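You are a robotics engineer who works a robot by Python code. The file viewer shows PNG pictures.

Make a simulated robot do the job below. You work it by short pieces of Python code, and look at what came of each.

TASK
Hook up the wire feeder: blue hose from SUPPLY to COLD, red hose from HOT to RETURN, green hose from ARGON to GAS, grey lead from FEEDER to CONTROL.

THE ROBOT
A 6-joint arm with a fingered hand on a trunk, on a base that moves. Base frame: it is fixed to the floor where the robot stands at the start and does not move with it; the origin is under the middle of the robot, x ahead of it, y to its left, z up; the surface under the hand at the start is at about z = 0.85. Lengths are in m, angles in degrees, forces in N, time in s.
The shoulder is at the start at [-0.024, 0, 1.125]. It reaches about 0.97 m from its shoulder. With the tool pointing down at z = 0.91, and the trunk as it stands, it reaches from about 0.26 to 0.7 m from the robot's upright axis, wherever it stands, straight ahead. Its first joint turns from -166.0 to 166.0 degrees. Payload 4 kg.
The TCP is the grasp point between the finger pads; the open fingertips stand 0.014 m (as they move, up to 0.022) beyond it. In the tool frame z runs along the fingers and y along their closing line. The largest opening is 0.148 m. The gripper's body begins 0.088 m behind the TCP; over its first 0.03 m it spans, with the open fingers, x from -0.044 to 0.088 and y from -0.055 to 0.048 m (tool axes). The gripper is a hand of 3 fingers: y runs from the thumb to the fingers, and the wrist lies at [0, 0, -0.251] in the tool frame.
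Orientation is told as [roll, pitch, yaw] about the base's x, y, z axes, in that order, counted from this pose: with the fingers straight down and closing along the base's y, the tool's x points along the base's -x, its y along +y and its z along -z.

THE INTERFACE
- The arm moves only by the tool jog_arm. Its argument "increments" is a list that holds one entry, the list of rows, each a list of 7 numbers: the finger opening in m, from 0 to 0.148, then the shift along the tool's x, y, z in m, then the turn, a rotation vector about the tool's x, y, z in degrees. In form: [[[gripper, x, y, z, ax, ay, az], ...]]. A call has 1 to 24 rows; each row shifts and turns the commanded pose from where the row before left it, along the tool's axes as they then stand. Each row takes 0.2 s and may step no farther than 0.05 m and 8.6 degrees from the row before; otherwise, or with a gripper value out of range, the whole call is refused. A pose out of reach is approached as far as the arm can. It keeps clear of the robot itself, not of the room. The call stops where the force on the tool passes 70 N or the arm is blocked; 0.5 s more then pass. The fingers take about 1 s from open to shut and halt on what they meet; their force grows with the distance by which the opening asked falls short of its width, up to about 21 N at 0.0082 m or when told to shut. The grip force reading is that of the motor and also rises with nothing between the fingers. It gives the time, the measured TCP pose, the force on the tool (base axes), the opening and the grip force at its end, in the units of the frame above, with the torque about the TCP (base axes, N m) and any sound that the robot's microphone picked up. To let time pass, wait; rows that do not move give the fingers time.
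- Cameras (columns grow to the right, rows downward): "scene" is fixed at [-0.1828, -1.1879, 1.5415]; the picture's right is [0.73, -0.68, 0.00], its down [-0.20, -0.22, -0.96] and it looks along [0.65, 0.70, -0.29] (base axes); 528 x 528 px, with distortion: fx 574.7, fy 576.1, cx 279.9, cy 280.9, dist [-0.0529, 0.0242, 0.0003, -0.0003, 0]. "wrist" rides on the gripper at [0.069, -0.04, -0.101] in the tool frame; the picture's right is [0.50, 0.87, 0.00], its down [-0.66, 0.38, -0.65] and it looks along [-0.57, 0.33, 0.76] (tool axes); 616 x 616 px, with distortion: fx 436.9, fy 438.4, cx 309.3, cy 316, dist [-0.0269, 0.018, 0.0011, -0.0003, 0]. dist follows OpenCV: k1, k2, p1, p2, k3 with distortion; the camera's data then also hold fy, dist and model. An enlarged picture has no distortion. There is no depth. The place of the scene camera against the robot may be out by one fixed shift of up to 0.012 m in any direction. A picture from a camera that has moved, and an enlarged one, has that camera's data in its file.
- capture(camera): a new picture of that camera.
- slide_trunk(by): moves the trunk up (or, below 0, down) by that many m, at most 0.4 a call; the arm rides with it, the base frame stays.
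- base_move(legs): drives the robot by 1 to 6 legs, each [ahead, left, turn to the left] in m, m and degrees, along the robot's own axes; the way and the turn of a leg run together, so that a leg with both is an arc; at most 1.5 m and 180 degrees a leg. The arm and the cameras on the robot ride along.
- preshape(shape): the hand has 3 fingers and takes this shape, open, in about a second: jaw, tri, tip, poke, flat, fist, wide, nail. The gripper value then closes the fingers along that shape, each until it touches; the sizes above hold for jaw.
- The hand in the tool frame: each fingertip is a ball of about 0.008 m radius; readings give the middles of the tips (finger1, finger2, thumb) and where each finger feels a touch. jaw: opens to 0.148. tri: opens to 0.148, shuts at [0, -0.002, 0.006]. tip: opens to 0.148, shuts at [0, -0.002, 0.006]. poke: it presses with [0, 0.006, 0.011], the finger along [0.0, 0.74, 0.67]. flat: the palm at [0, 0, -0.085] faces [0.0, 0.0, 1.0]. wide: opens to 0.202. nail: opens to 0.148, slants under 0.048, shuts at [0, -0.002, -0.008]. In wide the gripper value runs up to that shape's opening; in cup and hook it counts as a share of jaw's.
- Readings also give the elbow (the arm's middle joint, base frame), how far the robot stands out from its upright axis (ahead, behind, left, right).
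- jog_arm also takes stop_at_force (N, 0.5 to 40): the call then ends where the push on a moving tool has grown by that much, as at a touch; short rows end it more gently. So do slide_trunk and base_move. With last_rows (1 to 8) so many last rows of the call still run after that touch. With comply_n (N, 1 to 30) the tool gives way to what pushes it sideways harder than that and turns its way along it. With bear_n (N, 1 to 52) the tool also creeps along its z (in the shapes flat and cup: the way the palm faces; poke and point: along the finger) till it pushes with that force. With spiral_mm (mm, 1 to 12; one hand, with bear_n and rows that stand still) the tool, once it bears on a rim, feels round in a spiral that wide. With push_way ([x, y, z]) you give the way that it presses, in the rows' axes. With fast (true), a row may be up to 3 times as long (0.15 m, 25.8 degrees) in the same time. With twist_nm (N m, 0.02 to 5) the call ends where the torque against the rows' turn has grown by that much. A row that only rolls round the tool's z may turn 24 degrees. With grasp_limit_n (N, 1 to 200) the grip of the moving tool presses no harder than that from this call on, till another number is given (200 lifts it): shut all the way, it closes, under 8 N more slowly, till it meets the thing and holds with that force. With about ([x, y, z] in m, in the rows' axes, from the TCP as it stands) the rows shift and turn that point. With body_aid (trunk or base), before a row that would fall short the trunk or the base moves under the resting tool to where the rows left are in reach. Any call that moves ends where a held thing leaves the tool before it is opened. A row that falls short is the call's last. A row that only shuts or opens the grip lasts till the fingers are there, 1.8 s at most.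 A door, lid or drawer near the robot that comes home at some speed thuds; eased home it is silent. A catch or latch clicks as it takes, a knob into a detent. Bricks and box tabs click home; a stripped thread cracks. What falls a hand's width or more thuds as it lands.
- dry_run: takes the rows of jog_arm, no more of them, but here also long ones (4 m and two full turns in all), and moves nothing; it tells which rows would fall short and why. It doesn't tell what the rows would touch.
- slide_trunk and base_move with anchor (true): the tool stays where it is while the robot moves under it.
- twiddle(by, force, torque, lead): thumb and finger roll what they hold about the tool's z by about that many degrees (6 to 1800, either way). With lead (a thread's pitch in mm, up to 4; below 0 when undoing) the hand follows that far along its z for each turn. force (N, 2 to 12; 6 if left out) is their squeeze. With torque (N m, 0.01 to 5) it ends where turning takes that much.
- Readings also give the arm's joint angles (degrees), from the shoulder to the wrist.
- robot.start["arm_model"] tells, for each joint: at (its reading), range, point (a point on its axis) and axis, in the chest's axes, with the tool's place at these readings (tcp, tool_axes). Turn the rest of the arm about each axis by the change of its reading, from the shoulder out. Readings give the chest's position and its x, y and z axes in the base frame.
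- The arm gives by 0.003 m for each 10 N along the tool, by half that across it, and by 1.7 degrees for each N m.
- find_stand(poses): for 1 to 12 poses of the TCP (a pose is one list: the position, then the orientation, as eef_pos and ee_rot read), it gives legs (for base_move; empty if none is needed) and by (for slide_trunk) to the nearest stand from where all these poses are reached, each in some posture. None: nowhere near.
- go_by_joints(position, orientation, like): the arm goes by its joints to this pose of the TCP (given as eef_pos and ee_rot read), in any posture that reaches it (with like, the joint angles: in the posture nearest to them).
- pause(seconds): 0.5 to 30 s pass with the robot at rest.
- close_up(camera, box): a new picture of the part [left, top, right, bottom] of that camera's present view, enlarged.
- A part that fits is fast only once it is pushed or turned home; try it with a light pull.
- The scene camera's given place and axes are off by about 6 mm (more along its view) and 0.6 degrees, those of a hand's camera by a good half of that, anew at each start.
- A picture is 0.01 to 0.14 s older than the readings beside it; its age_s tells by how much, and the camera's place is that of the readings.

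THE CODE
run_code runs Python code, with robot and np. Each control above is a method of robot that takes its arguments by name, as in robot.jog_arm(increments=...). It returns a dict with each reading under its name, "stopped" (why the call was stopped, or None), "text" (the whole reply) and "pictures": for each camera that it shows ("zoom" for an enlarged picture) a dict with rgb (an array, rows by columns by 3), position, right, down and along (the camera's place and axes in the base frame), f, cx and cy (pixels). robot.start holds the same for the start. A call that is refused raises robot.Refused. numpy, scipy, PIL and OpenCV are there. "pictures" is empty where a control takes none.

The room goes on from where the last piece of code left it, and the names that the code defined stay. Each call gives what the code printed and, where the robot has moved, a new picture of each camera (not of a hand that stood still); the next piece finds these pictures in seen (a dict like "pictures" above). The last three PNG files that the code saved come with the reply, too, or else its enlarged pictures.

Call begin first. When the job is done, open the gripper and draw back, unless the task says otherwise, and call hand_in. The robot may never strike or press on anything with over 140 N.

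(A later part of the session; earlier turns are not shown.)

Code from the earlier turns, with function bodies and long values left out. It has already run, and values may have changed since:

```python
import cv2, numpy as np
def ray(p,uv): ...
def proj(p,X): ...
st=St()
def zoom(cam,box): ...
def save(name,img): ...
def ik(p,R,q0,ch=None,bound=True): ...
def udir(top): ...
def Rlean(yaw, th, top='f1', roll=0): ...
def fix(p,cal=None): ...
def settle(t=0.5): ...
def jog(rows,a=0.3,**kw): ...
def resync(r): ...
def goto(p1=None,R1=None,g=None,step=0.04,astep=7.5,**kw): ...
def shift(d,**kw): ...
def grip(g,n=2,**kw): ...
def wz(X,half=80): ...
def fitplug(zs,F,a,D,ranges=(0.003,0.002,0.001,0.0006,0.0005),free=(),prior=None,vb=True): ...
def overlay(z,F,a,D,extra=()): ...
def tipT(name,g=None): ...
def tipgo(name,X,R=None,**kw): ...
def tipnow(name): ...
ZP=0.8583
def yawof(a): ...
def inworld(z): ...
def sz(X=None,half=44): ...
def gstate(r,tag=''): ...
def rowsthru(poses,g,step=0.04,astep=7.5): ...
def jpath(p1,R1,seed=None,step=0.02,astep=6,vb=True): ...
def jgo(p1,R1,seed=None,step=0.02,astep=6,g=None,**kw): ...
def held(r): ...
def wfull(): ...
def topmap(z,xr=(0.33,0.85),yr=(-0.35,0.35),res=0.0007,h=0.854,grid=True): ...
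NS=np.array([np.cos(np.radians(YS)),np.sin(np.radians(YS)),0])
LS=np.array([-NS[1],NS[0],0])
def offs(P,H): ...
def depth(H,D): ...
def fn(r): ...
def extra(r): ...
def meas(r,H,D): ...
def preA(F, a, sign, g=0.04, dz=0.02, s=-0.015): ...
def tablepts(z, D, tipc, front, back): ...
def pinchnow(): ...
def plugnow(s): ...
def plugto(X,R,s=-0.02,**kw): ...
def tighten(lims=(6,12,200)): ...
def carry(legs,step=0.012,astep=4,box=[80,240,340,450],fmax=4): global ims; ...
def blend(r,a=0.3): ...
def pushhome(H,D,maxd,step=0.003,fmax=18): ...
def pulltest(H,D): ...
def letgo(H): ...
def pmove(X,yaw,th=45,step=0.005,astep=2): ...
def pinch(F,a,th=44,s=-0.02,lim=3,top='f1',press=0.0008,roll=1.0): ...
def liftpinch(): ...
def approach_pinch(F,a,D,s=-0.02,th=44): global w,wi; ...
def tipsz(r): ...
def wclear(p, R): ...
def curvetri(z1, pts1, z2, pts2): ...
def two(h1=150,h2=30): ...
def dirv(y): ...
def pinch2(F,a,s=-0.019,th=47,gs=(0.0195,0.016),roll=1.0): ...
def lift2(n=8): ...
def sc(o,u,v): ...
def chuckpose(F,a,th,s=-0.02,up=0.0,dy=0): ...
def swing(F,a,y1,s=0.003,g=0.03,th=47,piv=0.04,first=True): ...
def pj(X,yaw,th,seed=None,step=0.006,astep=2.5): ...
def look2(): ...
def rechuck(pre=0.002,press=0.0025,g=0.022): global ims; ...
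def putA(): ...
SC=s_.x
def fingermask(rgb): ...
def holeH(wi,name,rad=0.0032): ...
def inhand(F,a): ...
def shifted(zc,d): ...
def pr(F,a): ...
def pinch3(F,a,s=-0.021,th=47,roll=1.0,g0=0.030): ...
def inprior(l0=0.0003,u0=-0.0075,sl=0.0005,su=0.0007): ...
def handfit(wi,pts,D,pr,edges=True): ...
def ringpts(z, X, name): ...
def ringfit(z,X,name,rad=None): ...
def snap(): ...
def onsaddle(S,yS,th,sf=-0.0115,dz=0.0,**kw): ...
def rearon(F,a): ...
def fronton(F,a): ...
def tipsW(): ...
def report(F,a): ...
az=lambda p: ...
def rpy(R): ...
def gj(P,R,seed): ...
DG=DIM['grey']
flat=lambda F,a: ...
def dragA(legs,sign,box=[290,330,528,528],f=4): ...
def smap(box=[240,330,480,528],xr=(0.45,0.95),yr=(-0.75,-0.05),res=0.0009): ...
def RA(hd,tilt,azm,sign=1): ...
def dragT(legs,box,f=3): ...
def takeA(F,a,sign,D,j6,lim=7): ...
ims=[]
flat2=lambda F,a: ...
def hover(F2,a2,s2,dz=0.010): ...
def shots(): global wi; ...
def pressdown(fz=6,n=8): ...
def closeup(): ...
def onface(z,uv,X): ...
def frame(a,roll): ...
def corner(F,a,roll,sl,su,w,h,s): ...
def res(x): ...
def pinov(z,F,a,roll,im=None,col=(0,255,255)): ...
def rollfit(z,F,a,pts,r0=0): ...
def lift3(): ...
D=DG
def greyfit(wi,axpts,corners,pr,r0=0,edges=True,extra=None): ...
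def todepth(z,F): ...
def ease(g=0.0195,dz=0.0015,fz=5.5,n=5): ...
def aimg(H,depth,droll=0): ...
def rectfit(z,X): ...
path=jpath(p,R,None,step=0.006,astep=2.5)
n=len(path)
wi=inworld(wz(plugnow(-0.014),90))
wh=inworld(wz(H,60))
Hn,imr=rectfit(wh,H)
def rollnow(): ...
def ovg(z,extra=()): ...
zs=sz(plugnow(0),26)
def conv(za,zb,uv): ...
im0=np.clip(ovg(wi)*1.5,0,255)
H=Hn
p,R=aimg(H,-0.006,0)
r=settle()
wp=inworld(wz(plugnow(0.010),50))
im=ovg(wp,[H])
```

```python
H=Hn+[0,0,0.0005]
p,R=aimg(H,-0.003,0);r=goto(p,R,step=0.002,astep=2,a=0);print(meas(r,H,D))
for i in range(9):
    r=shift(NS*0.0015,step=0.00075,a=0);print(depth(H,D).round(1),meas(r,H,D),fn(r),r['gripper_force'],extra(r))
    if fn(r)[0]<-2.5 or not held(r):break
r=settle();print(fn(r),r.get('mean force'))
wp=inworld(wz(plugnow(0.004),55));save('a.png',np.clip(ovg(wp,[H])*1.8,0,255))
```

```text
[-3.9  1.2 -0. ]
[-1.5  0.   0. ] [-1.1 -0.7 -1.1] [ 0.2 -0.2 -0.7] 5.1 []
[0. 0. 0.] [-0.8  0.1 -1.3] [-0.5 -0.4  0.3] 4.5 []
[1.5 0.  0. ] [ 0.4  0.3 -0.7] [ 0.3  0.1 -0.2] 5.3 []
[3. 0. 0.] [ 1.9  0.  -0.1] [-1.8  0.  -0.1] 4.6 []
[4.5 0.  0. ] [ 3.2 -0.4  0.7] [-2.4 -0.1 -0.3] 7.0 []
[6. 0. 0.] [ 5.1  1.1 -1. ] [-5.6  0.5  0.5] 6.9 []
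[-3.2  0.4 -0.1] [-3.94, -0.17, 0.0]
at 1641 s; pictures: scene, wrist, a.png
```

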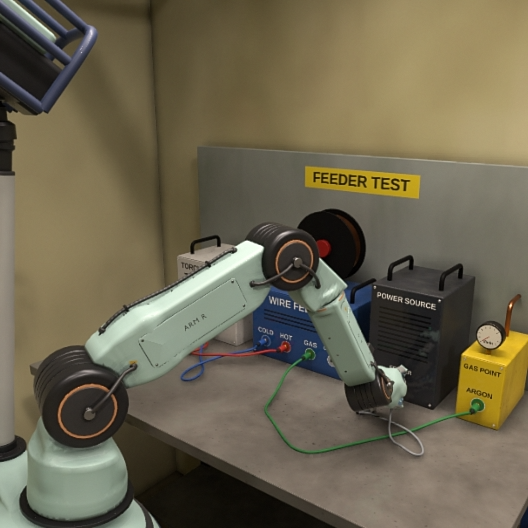

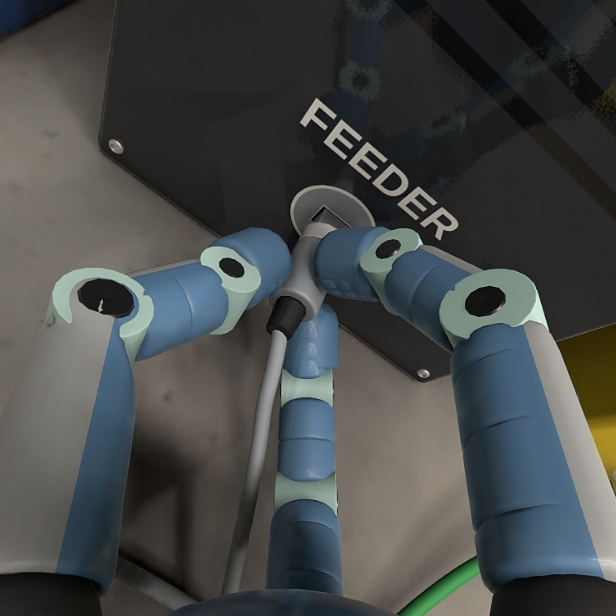

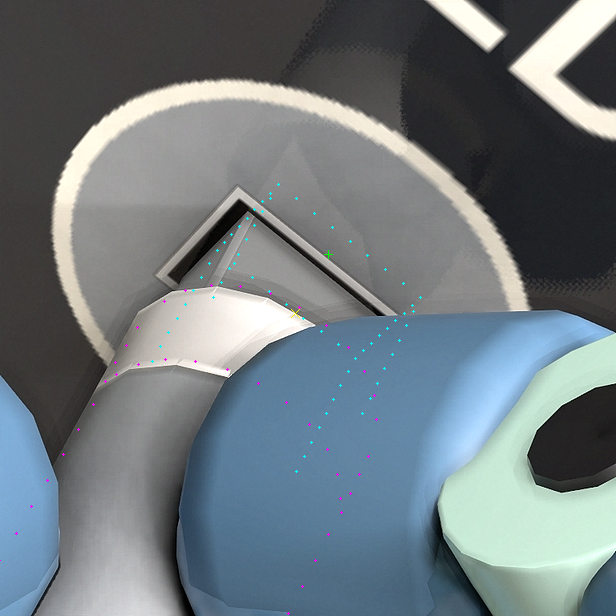

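```python
r=shift(LS*0.0007-NS*0.0005,step=0.0003,grasp_limit_n=12,a=0);gstate(r);print(meas(r,H,D),fn(r))
r=shift(NS*0.0005,step=0.0002,grasp_limit_n=200,a=0);gstate(r);print(meas(r,H,D),fn(r))
if held(r):
    sn=pushhome(H,D,0.013,step=0.002)
r=settle();print(meas(r,H,D),fn(r))
wp=inworld(wz(plugnow(-0.004),70));save('a.png',np.clip(ovg(wp,[H])*1.8,0,255))
```

```text
t1641.3 gap 0.0118 F 12.2 tips(u,l,z) [[11.9, 0.2, 4.7], [-7.6, 13.8, 5.9], [-6.3, -11.9, 6.0]] touch [[-5.5, 0.1, 3.3], [3.2, -4.5, -2.0], [1.6, 5.4, -0.6]] ft [-3.3, -1.2, 0.6] 
[ 4.8 -0.1 -0.5] [-3.5 -0.6  0.6]
 t1642.0 gap 0.0123 F 21.2 tips(u,l,z) [[11.9, 0.2, 4.7], [-6.4, 14.0, 5.3], [-5.3, -10.7, 5.9]] touch [[-4.0, 0.6, 3.8], [0.7, -5.5, -0.4], [1.0, 3.9, -0.6]] ft [-2.1, -1.3, 0.6] 
[ 5.3 -0.5 -0.1] [-2.3 -0.9  0.6]
[8.  0.7 0. ] [ 6.1 -0.6  2. ] [-3.4 -1.7  2.3] 20.7 []
[10.   0.7  0. ] [ 6.7 -0.6  2.2] [-5.8 -1.1  1.2] 21.1 []
[12.   0.7  0. ] [8.5 0.4 1.3] [-9.  -1.1  1.1] 21.6 []
[14.   0.7  0. ] [9.5 0.5 1.2] [-12.3  -1.3   1.1] 20.9 []
 t1645.3 gap 0.0123 F 20.9 tips(u,l,z) [[11.9, 0.2, 4.7], [-7.0, 13.4, 6.4], [-5.3, -10.7, 5.9]] touch [[-4.6, 0.6, 4.8], [2.4, -4.1, -1.9], [0.5, 4.2, -1.5]] ft [-11.9, -3.5, 1.1] 
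[9.5 0.5 1.2] [-11.1  -1.9   0.8]
at 1646 s; pictures: scene, wrist, a.png
```

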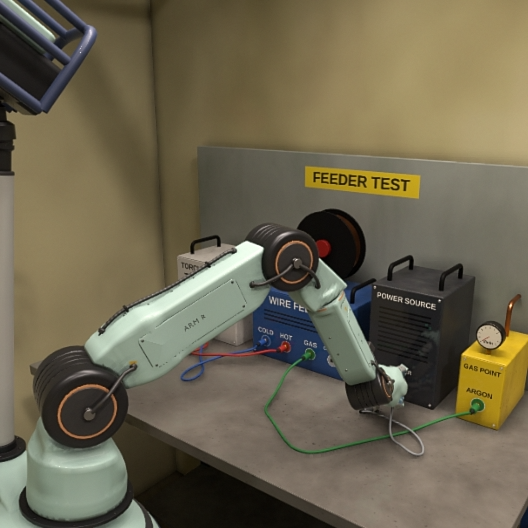

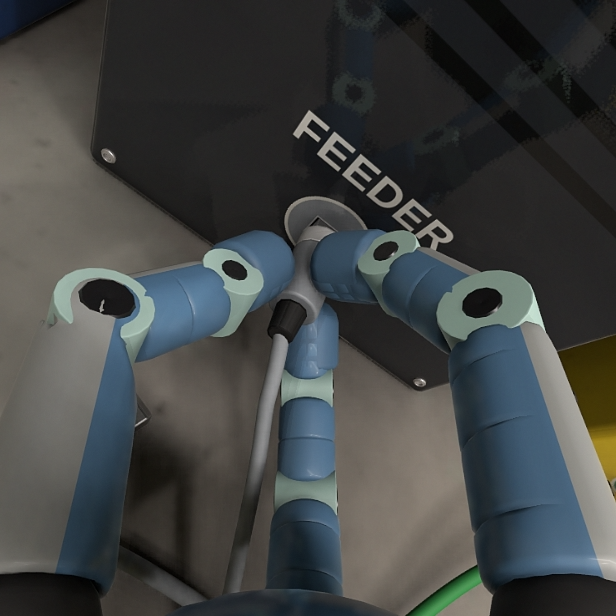

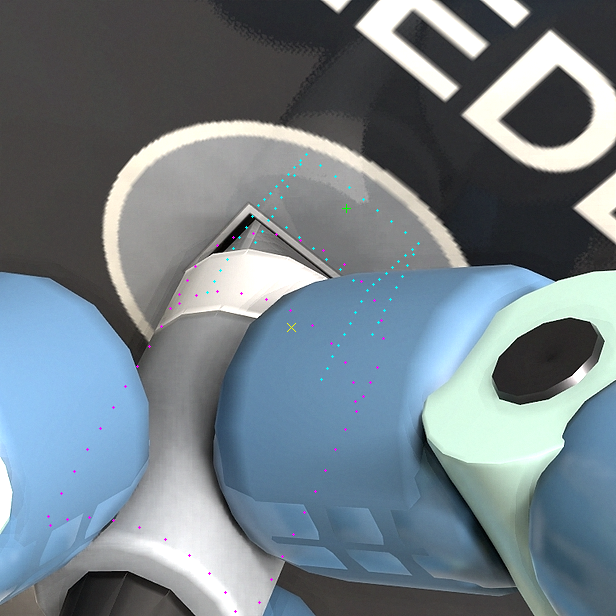

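```python
sn=pushhome(H,D,0.024,step=0.002,fmax=21)
r=settle();print(meas(r,H,D),fn(r))
wp=inworld(wz(plugnow(-0.018),90));save('a.png',np.clip(ovg(wp,[H])*1.6,0,255))
```

```text
[16.   0.7  0. ] [10.2 -0.8  1.1] [-14.   -1.6   0.5] 21.2 []
[18.   0.7  0. ] [10.4  0.5  1.7] [-18.3  -2.2   0.4] 20.8 []
[20.   0.7  0. ] [15.3 -1.1  1.1] [-12.3  -1.7  -0.1] 20.6 ['heard: snap']
 t1648.3 gap 0.013 F 20.6 tips(u,l,z) [[9.5, -0.1, 4.3], [-7.0, 13.4, 6.4], [-5.3, -10.7, 5.9]] touch [[-2.5, 0.1, 4.6], [1.8, -4.6, -2.4], [1.2, 3.9, -0.2]] ft [-11.8, -3.8, -0.1] 
[15.3 -1.1  1.2] [-12.1  -1.6   0. ]
at 1650 s; pictures: scene, wrist, a.png
```

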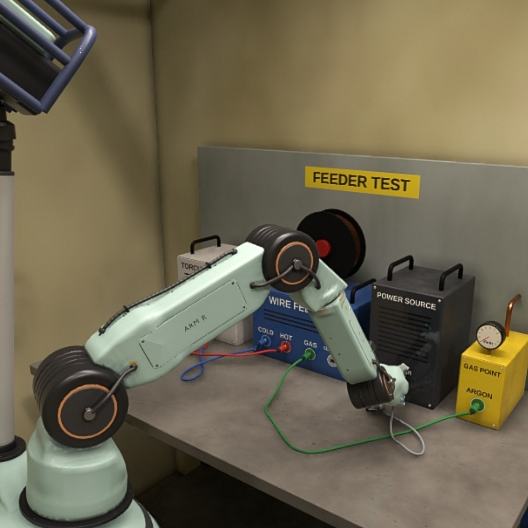

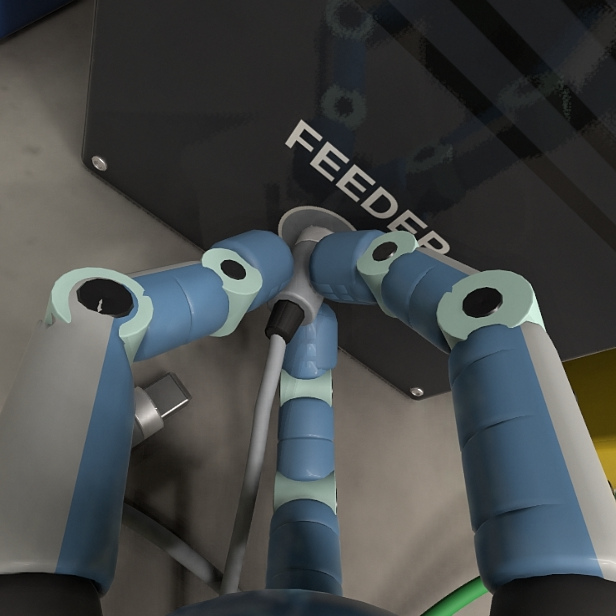

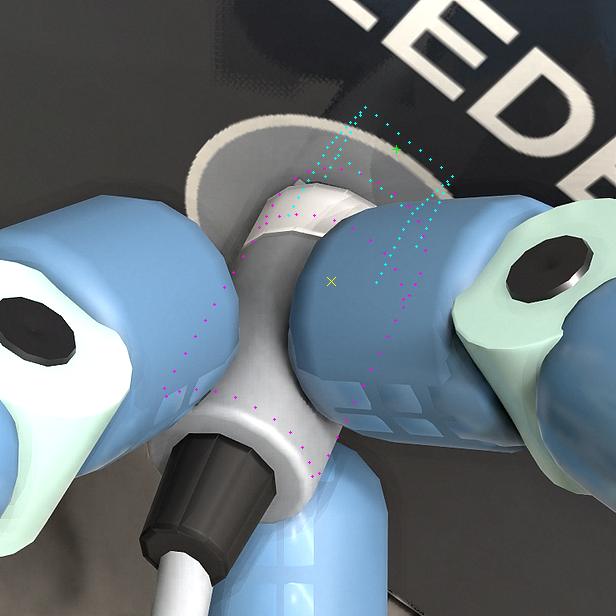

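```python
pulltest(H,D)
def letgo2(H):
    u=st.cR@udir('f1');u=u-NS*(u@NS);u/=np.linalg.norm(u)
    r=grip(0.038,3);gstate(r);resync(settle())
    r=shift(-NS*0.012+u*0.004,step=0.004,stop_at_force=3)
    r=shift(u*0.05,step=0.01,stop_at_force=3);gstate(r);return r
r=letgo2(H)
r=shift(-NS*0.05+[0,0,0.03],step=0.02);r=settle()
wi=inworld(wz(H-NS*0.02,130));save('a.png',np.clip(wi['rgb']*1.3,0,255))
print(r['joint angles'],st.cp)
```

```text
[18.   0.7  0. ] [15.2 -0.9  1.1] [-9.1 -2.2 -0.3] []
[16.   0.7  0. ] [15.  -0.9  1. ] [-4.7 -1.  -0.1] []
[14.   0.7  0. ] [12.3  0.2  1.1] [-1.  -2.3 -1.6] []
[12.   0.7  0. ] [11.8  0.5  1.1] [ 4.8 -2.4 -1.8] []
 t1656.8 gap 0.0391 F 0.0 tips(u,l,z) [[26.5, 0.2, 6.6], [-13.6, 24.2, 6.7], [-13.7, -23.4, 6.2]] touch [None, None, None] ft [0.1, 0.4, 0.1] 
 t1661.0 gap 0.0391 F 0.0 tips(u,l,z) [[26.5, 0.2, 6.6], [-13.6, 24.2, 6.7], [-13.7, -23.4, 6.2]] touch [None, None, None] ft [0.0, 0.0, 0.2] 
[19.1, 37.6, 0.0, 106.5, -55.3, -49.5, 115.5] [ 0.7976 -0.513   0.985 ]
at 1662 s; pictures: scene, wrist, a.png
```

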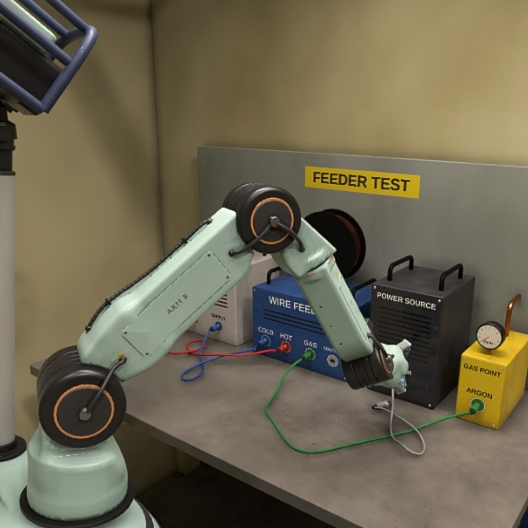

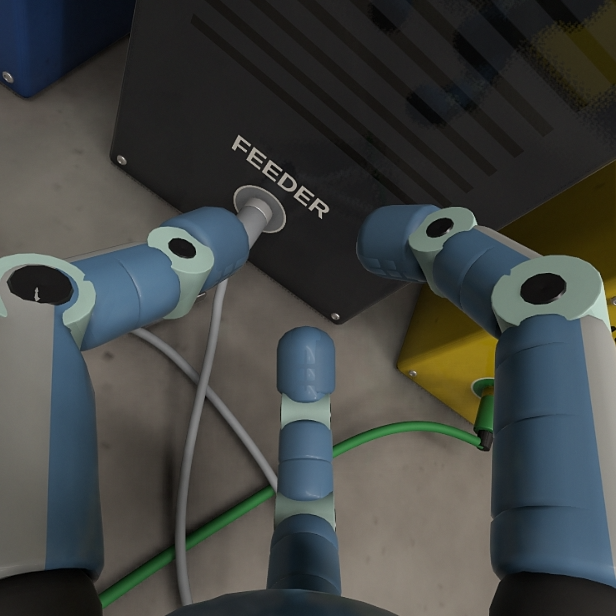

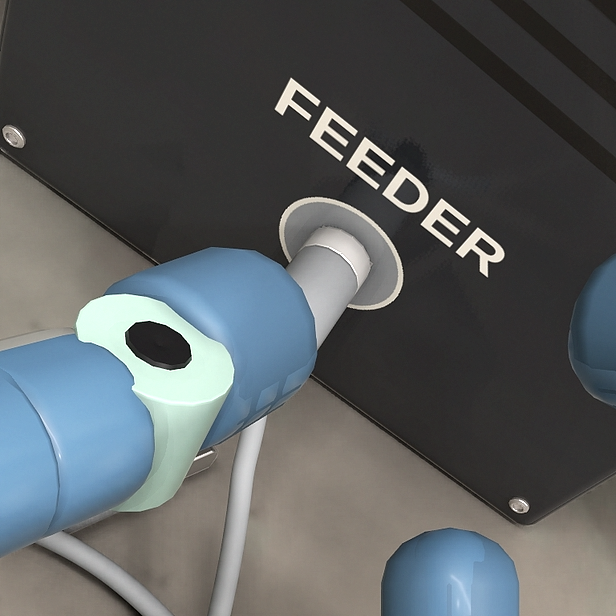

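```python
P=np.array([0.74,-0.47,0.985])
r=jgo(P,Rlean(0,48,'f1'),[5,25,0,115,-10,-15,60],step=0.03,astep=7,g=0.148);r=settle();print(r['joint angles'])
wf=wfull();save('a.png',topmap(wf,(0.58,0.93),(-0.72,-0.28),0.0006,h=0.858))
save('b.png',zoom('scene',[350,365,450,465])['rgb'])
zR=inworld(wz(np.array([0.80,-0.46,0.858]),80));save('c.png',np.clip(zR['rgb']*1.3,0,255))
```

```text
q [ 19.1  37.5   0.  106.8 -55.1 -49.6 115.2] -> [  3.8  23.1   0.  118.7 -10.1 -17.5  67.6] err 0.0 dev 0.025 n 6
[3.9, 23.1, 0.0, 118.4, -10.5, -17.2, 68.2]
at 1665 s; pictures: scene, wrist, a.png, b.png, c.png
```

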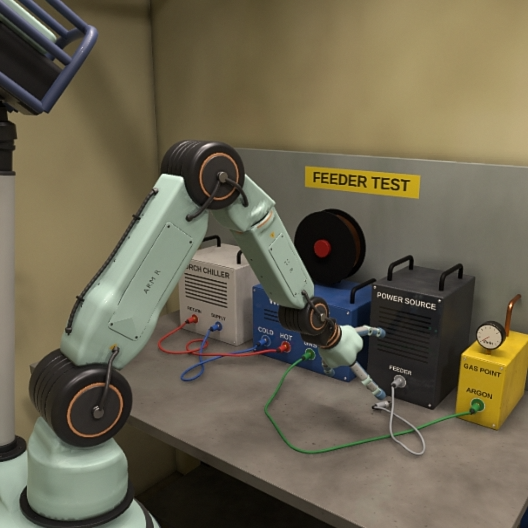

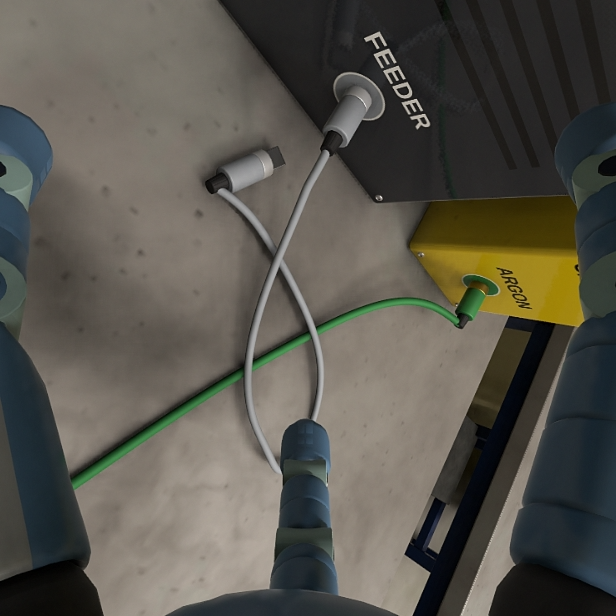

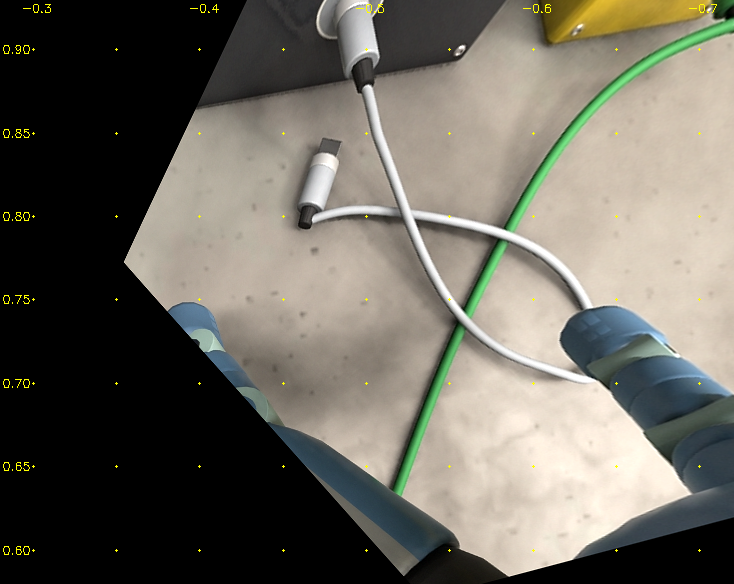

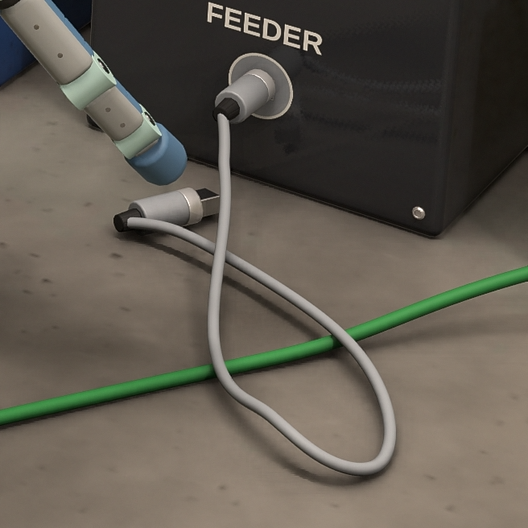

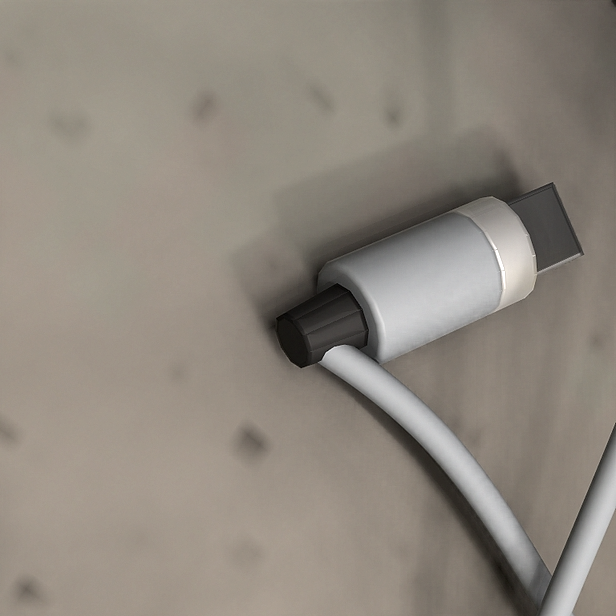

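```python
FR,aR=tablepts(zR,DG,(548,228),(498,252),(345,313))
FR,aR,_=fitplug([zR],FR,aR,DG,ranges=(0.003,0.002,0.001,0.0006),prior=lambda F,a:[(F[2]-ZP)/0.0001,a[2]/0.001])
rl=rollfit(zR,FR,aR,[(1,1,(553,182)),(-1,1,(584,254))])
im=pinov(zR,FR,aR,rl,overlay(zR,FR,aR,DG));save('a.png',im)
FR=todepth(zR,FR);aR=dirv(yawof(aR));print(FR)
R=Rlean(0,-13,'f1');t=np.array(st.r['fingertips'])[0]
X=FR-aR*0.024;X[2]=0.93;print(X,wclear(X-R@t,R),ik(X-R@t,R,[0,45,0,70,0,65,60]))
```

```text
F [ 0.8324 -0.4748  0.8583] yaw -18.9 len 0.0401 0.0294
F [ 0.8329 -0.475   0.8583] yaw -18.2 pitch 0.0 inl 56/66 {}
roll [-8.9  0.2] [ 0.1  0.5 -0.5 -0.4  0.7]
[ 0.8329 -0.475   0.8583]
[ 0.8101 -0.4675  0.93  ] 0.09148157889585198 (array([ 2.3, 49.1,  0. , 56.7, -0.2, 79.6, 57.9]), 0.0)
at 1665 s; pictures: a.png
```

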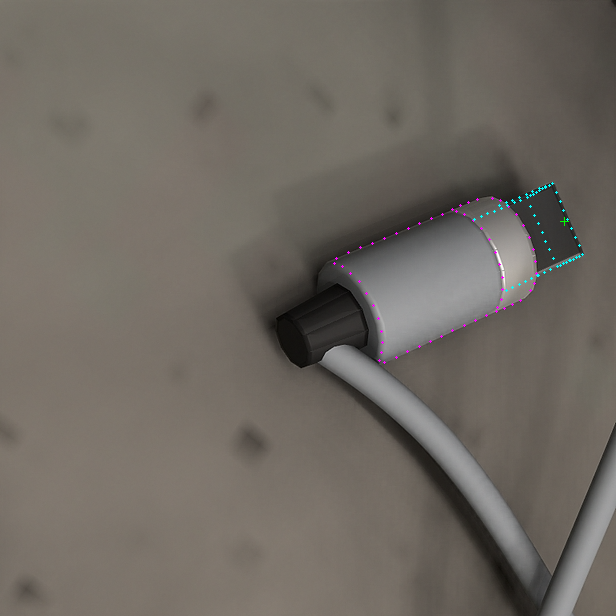

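```python
r=goto(st.cp+[-0.07,0,0.02],step=0.03)
r=gj(X-R@t+[-0.09,0.0,0.04],R,[2,35,0,80,0,72,58])
t=np.array(st.r['fingertips'])[0]
r=goto(X-R@t+[-0.02,0,0],R,step=0.02)
r=goto(X-R@t+[0,0,-0.03],R,step=0.01,stop_at_force=3);r=settle();print(tipnow('f1'),tipsz(r),r['stopped'])
zs=sz(FR-aR*0.02,26);zc=fix(zs,SC);im=overlay(zc,FR,aR,DG,[tipnow('f1')]);save('b.png',im)
z=inworld(wz(FR-aR*0.02,110));save('a.png',overlay(z,FR,aR,DG))
```

```text
ik [ 2.7 31.4  0.  83.8 -0.2 70.2 57.6] 0.0
[2.8, 31.4, 0.0, 83.8, -0.1, 70.1, 57.4] None
[ 0.8099 -0.4667  0.9005] [0.8994 0.9275 0.9278] None
at 1672 s; pictures: scene, wrist, b.png, a.png
```

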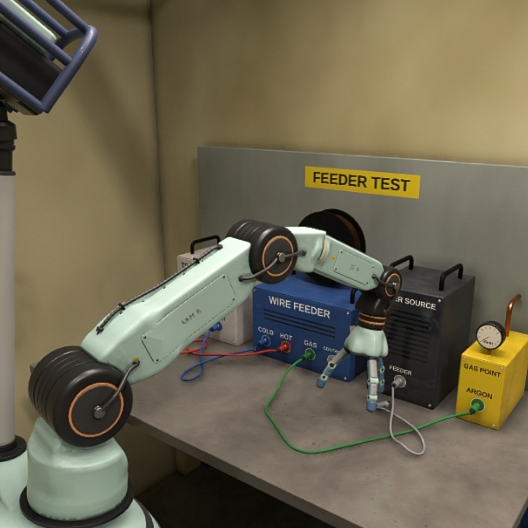

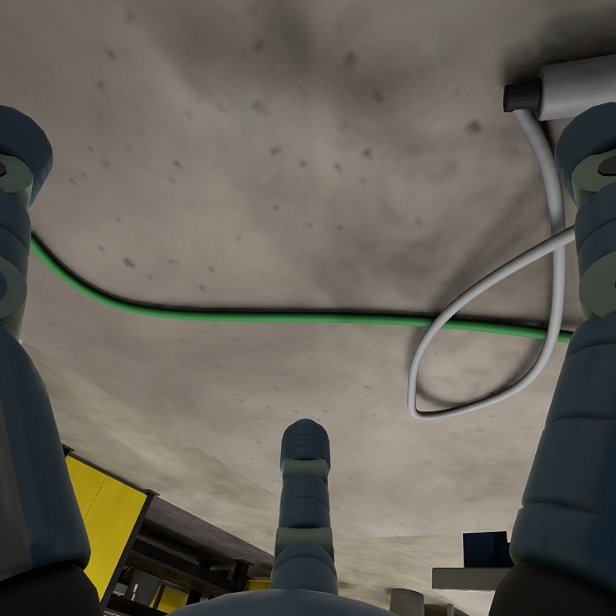

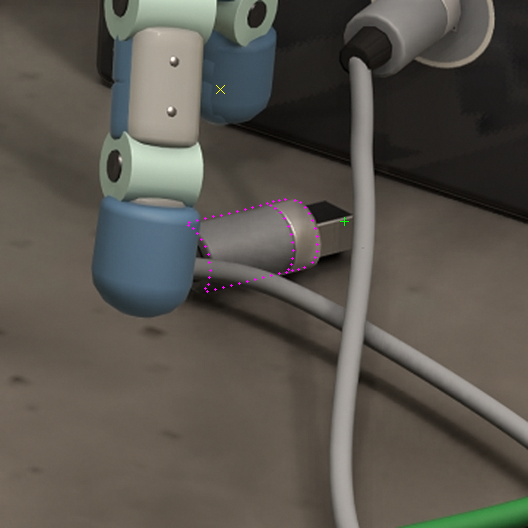

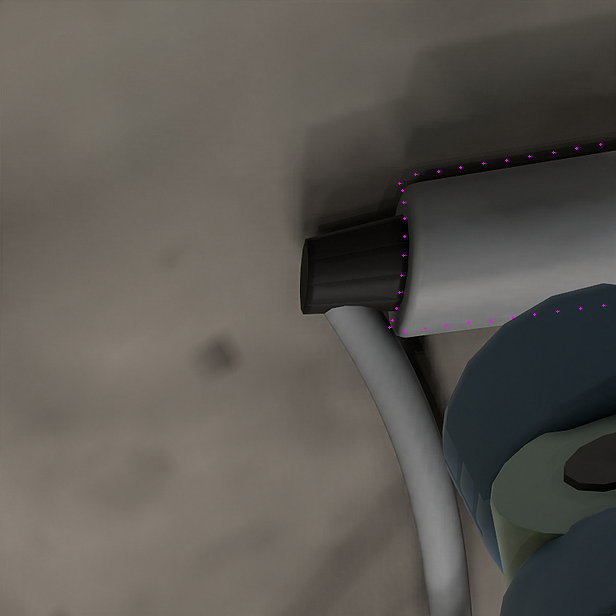

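```python
X=FR-aR*0.021+[0,-0.0008,0]
r=tipgo('f1',[X[0],X[1],0.882],step=0.004,stop_at_force=3)
for i in range(12):
    r=shift([0,0,-0.001],step=0.001,a=0);print(tipsz(r)[0],r['ft_force'],r['touch'][0])
    if r['ft_force'][2]>2.5:break
ims=[]
for i in range(2):
    r=shift(-aR*0.012,step=0.002,a=0);print(tipsz(r)[0],r['ft_force'],r['touch'][0])
    ims.append(sz(tipnow('f1'),26)['rgb'])
save('c.png',np.hstack(ims))
```

```text
Traceback (most recent call last):
  File "code269", line 4, in <module>
    r=shift([0,0,-0.001],step=0.001,a=0);print(tipsz(r)[0],r['ft_force'],r['touch'][0])
                                                                         ~^^^^^^^^^
KeyError: 'touch'
at 1674 s; pictures: scene, wrist
```

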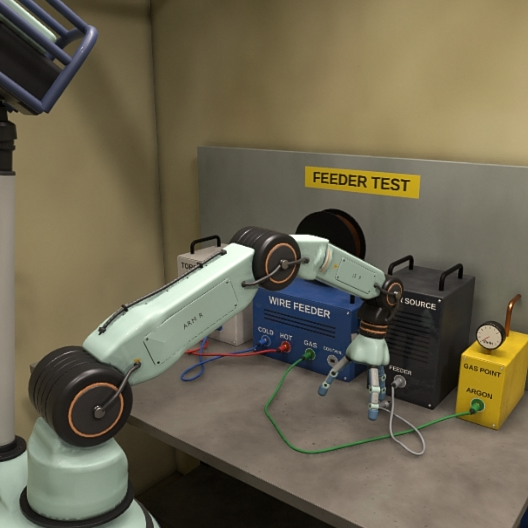

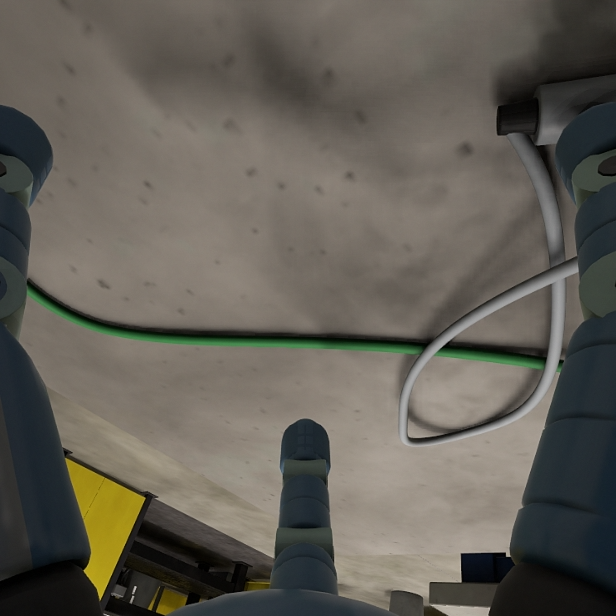

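```python
for i in range(12):
    r=shift([0,0,-0.001],step=0.001,a=0);print(tipsz(r)[0],r['ft_force'],r.get('touch'))
    if r['ft_force'][2]>2.5:break
ims=[]
for i in range(2):
    r=shift(-aR*0.012,step=0.002,a=0);print(tipsz(r)[0],r['ft_force'],r.get('touch'))
    ims.append(sz(tipnow('f1'),26)['rgb'])
save('c.png',np.hstack(ims))
```

```text
0.8795 [0.1, -0.5, -0.2] None
0.8788 [0.5, -0.1, -0.3] None
0.8774 [-0.8, -0.5, 0.0] None
0.8751 [0.6, 0.2, 0.5] None
0.8747 [-0.7, -0.4, 0.0] None
0.8736 [0.0, 0.1, 0.0] None
0.8732 [-0.8, -0.9, 0.6] None
0.8729 [-0.1, -0.9, 0.6] [[0.0761, 0.0455, 0.012], None, None]
0.8717 [-0.6, 0.5, 3.1] [[0.0765, 0.0455, 0.0122], None, None]
0.8732 [-0.1, -0.7, 1.9] [[0.0773, 0.0451, 0.0127], None, None]
0.8735 [0.1, 0.5, 1.8] [[0.0759, 0.0444, 0.0111], None, None]
at 1682 s; pictures: scene, wrist, c.png
```

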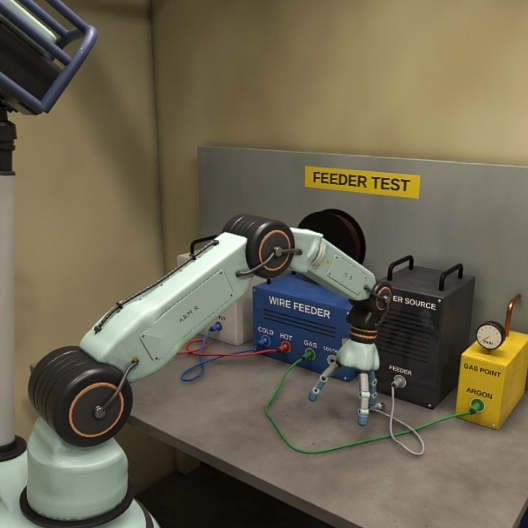

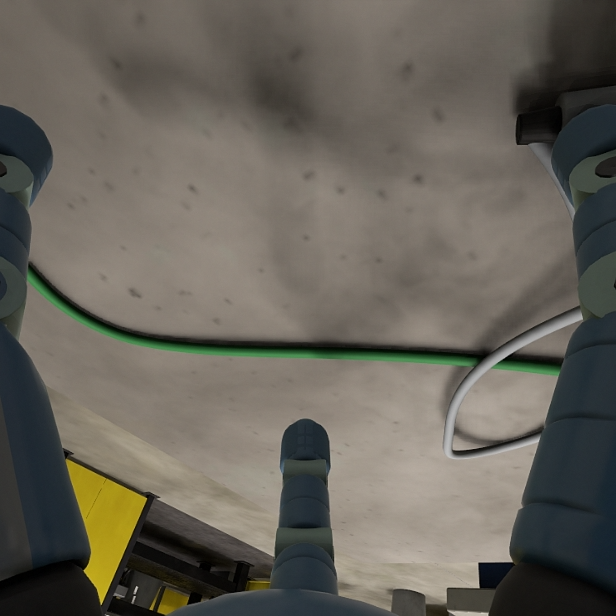

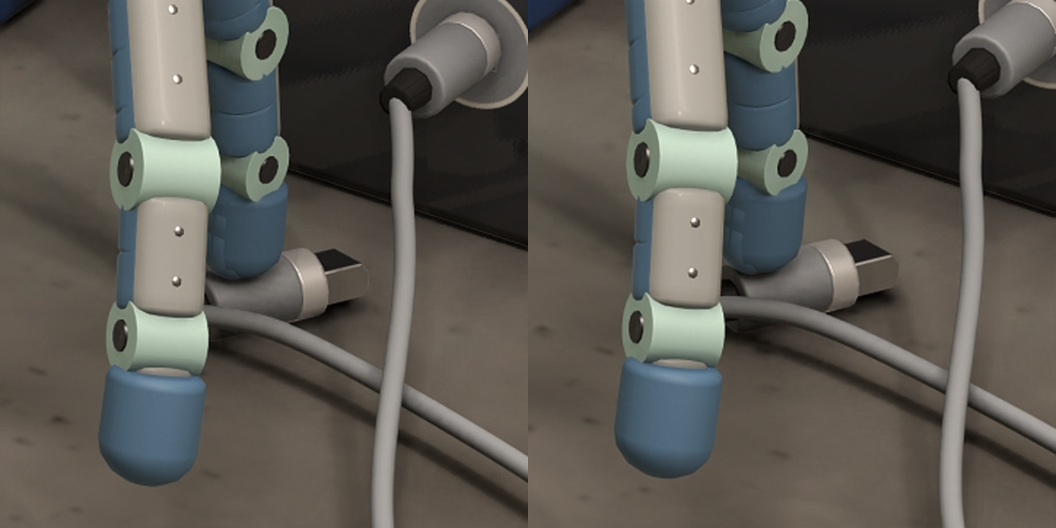

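```python
r=shift([0,0,0.005],step=0.002,a=0)
r=shift(aR*0.010,step=0.004,a=0)
for i in range(9):
    r=shift([0,0,-0.001],step=0.001,a=0);
    if r['ft_force'][2]>3.5:break
print(tipsz(r)[0],r['ft_force'],r.get('touch'))
ims=[]
for i in range(3):
    r=shift(-aR*0.015,step=0.002,a=0);print(tipsz(r)[0],r['ft_force'],r.get('touch'))
    ims.append(sz(tipnow('f1'),26)['rgb'])
save('c.png',np.hstack(ims))
r=shift([0,0,0.03],step=0.005);r=shift([0.03,0,0.01],step=0.01);r=settle()
wf=wfull();save('a.png',topmap(wf,(0.66,0.86),(-0.58,-0.38),0.0004,h=0.858))
```

```text
0.8721 [-1.4, -1.2, 3.9] [[0.0759, 0.0463, 0.0126], None, None]
0.8729 [0.1, 0.3, 4.1] [[0.076, 0.0461, 0.012], None, None]
0.8719 [0.5, -0.2, 3.4] [[0.0741, 0.0455, 0.0121], None, None]
0.8727 [-0.9, 0.7, 2.5] [[0.0738, 0.0447, 0.0119], None, None]
at 1696 s; pictures: scene, wrist, c.png, a.png
```

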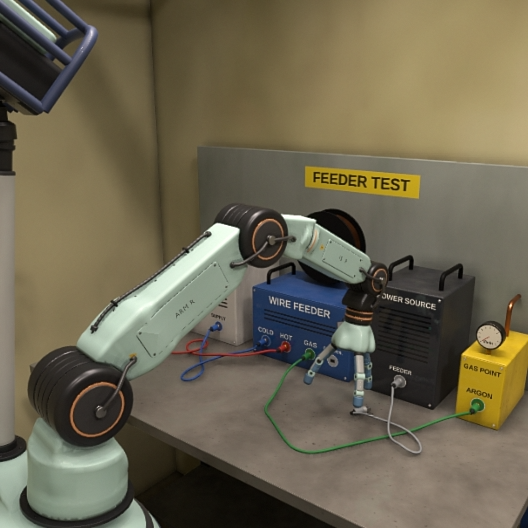

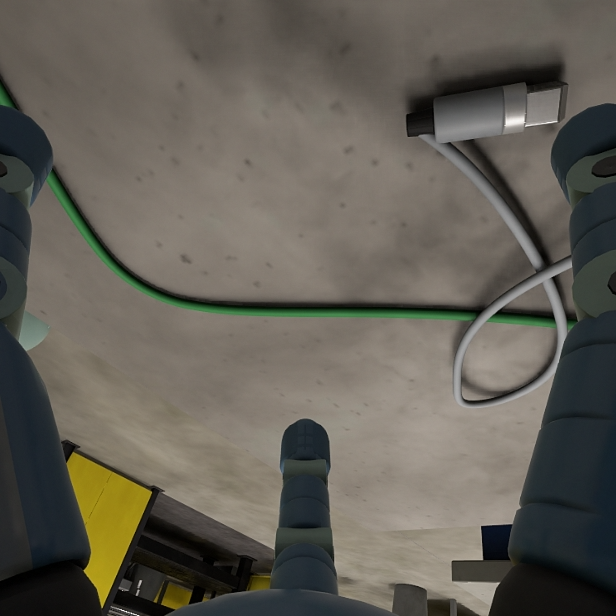

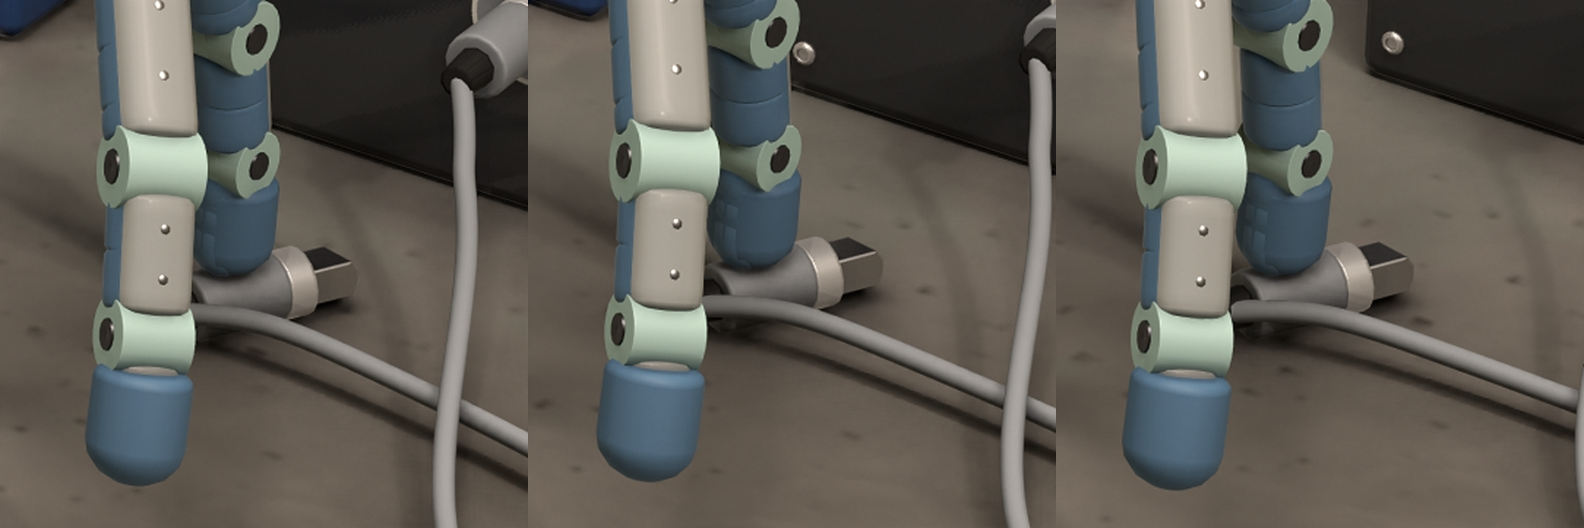

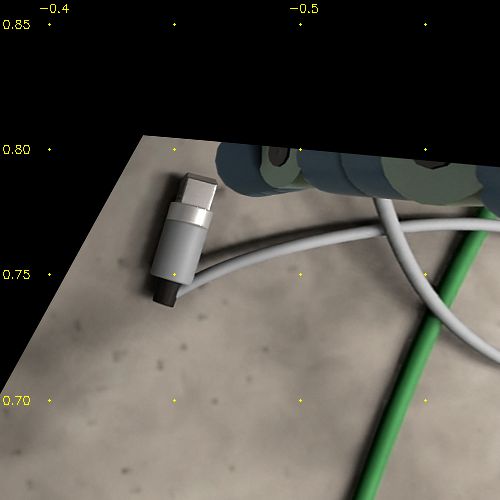

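```python
zR=inworld(wz(np.array([0.765,-0.454,0.858]),85))
FR,aR,_=fitplug([zR],np.array([0.777,-0.457,ZP]),dirv(-15),DG,ranges=(0.003,0.002,0.001,0.0006),prior=lambda F,a:[(F[2]-ZP)/0.0001,a[2]/0.001])
save('a.png',overlay(zR,FR,aR,DG));FR=todepth(zR,FR);y0=yawof(aR)
T0=FR-dirv(y0)*0.036
pos=lambda y,l:T0+dirv(y)*0.039-dirv(y+90)*l
X=pos(y0,0.021);print(X)
r=tipgo('f1',[X[0],X[1],0.89],step=0.01);r=tipgo('f1',[X[0],X[1],0.8605],step=0.004,stop_at_force=2.5);print(tipnow('f1'),r['stopped'])
if not r['stopped']:
    ps=[(np.r_[pos(y,0.016)[:2],0.8605]-st.cR@tipT('f1'),st.cR) for y in np.arange(y0,52,4)]
    r=jog(rowsthru(ps,st.g,step=0.004),stop_at_force=3);print(tipnow('f1'),r['stopped'])
    r=shift(-dirv(140)*0.005,step=0.003);r=shift([0,0,0.04],step=0.01)
    r=shift([0.01,-0.04,0.01],step=0.02);r=settle()
    wf=wfull();save('b.png',topmap(wf,(0.66,0.86),(-0.58,-0.36),0.0004,h=0.858))
```

```text
F [ 0.7772 -0.4563  0.8583] yaw -16.6 pitch 0.0 inl 65/67 {}
[ 0.7741 -0.4773  0.8583]
[ 0.774  -0.4774  0.8606] None
[ 0.779  -0.4255  0.8605] None
at 1707 s; pictures: scene, wrist, a.png, b.png
```

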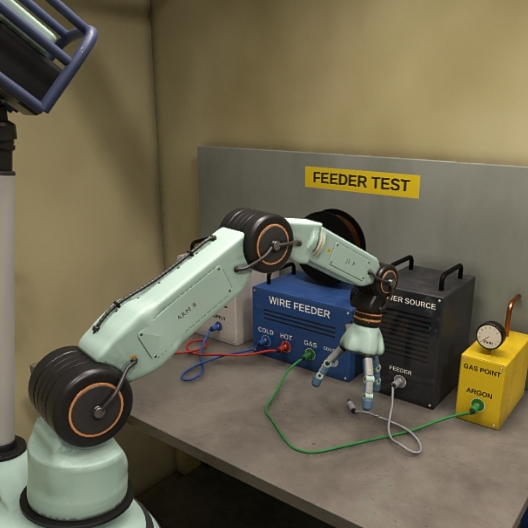

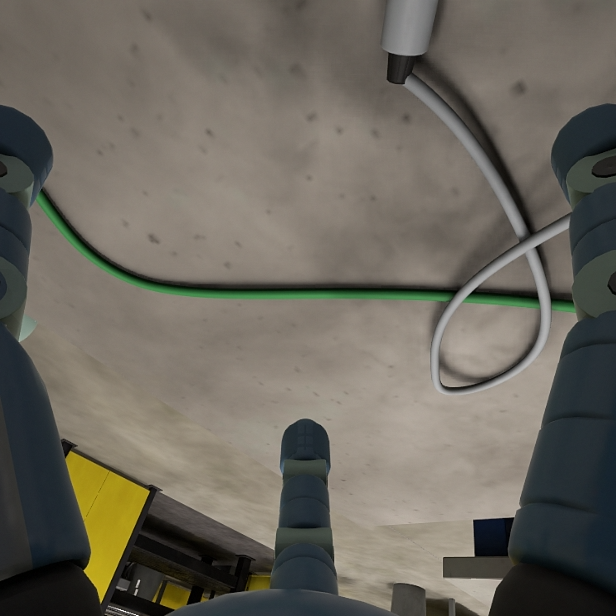

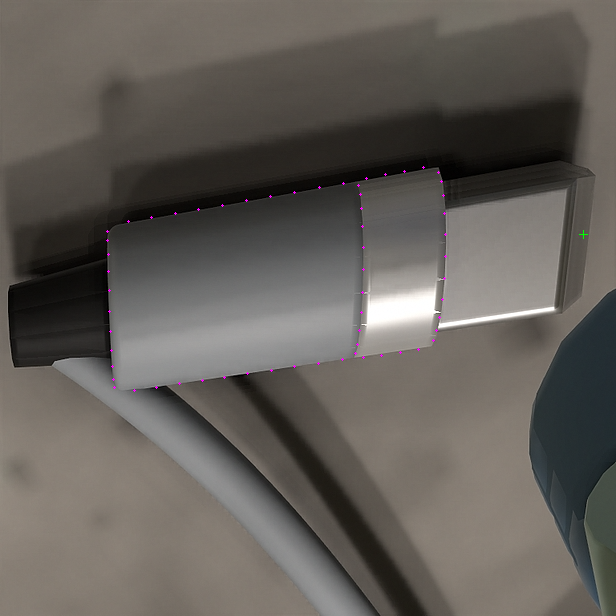

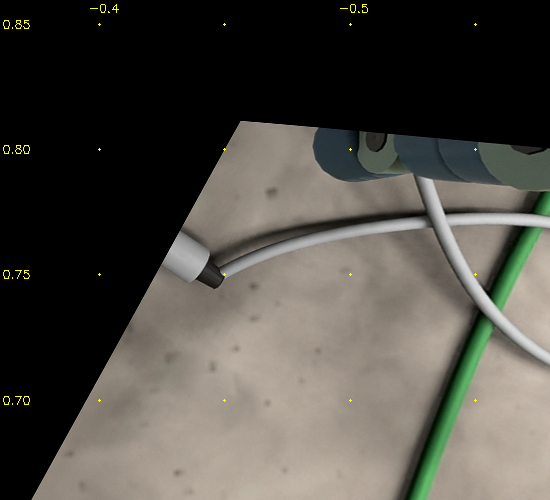

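```python
r=shift([-0.03,0.07,0.0],step=0.03);r=settle()
zR=inworld(wz(np.array([0.763,-0.426,0.858]),95))
FR,aR,_=fitplug([zR],np.array([0.771,-0.415,ZP]),dirv(55),DG,ranges=(0.004,0.003,0.002,0.001,0.0006),prior=lambda F,a:[(F[2]-ZP)/0.0001,a[2]/0.001])
save('b.png',pinov(zR,FR,aR,-9,overlay(zR,FR,aR,DG)))
```

```text
F [ 0.7708 -0.4139  0.8583] yaw 56.6 pitch 0.0 inl 42/42 {}
at 1709 s; pictures: scene, wrist, b.png
```

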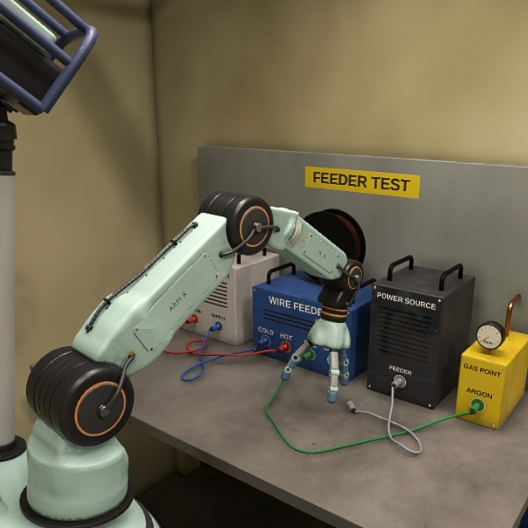

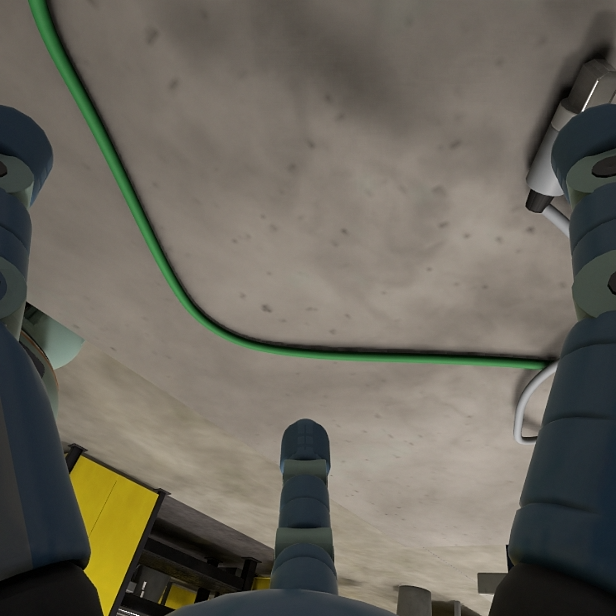

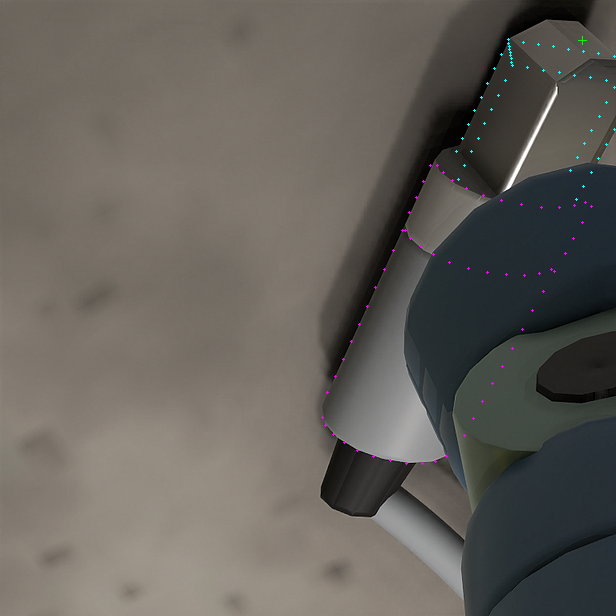

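```python
aR=dirv(yawof(aR))
p,R=preA(FR,aR,-1,dz=0.03)
r=jgo(p+[-0.09,0,0.05],R,[-2,40,0,85,0,52,-140],step=0.03,astep=7.5,g=0.04)
r=goto(p+[0,0,0.02],R,step=0.02);r=goto(p,R,step=0.015);r=settle();print(r['joint angles'],wclear(p,R))
z=inworld(wz(FR-aR*0.008,100));FR,aR,_=fitplug([dict(z,mask=fingermask(z['rgb']))],FR,aR,DG,ranges=(0.003,0.002,0.001,0.0006),prior=lambda F,a:[(F[2]-ZP)/0.0001,a[2]/0.001])
save('a.png',np.clip(overlay(z,FR,aR,DG)*1.4,0,255));save('b.png',sz(FR,20)['rgb'])
```

```text
q [-4.  42.7  0.  72.9  0.2 70.1 64.2] -> [  -1.8   31.1    0.    92.7   -0.3   48.7 -144.4] err 0.0 dev 0.002 n 22
[-1.4, 48.1, 0.0, 68.5, -0.3, 55.9, -144.8] 0.11229290844139428
F [ 0.7699 -0.414   0.8584] yaw 56.4 pitch 0.0 inl 54/67 {}
at 1721 s; pictures: scene, wrist, a.png, b.png
```

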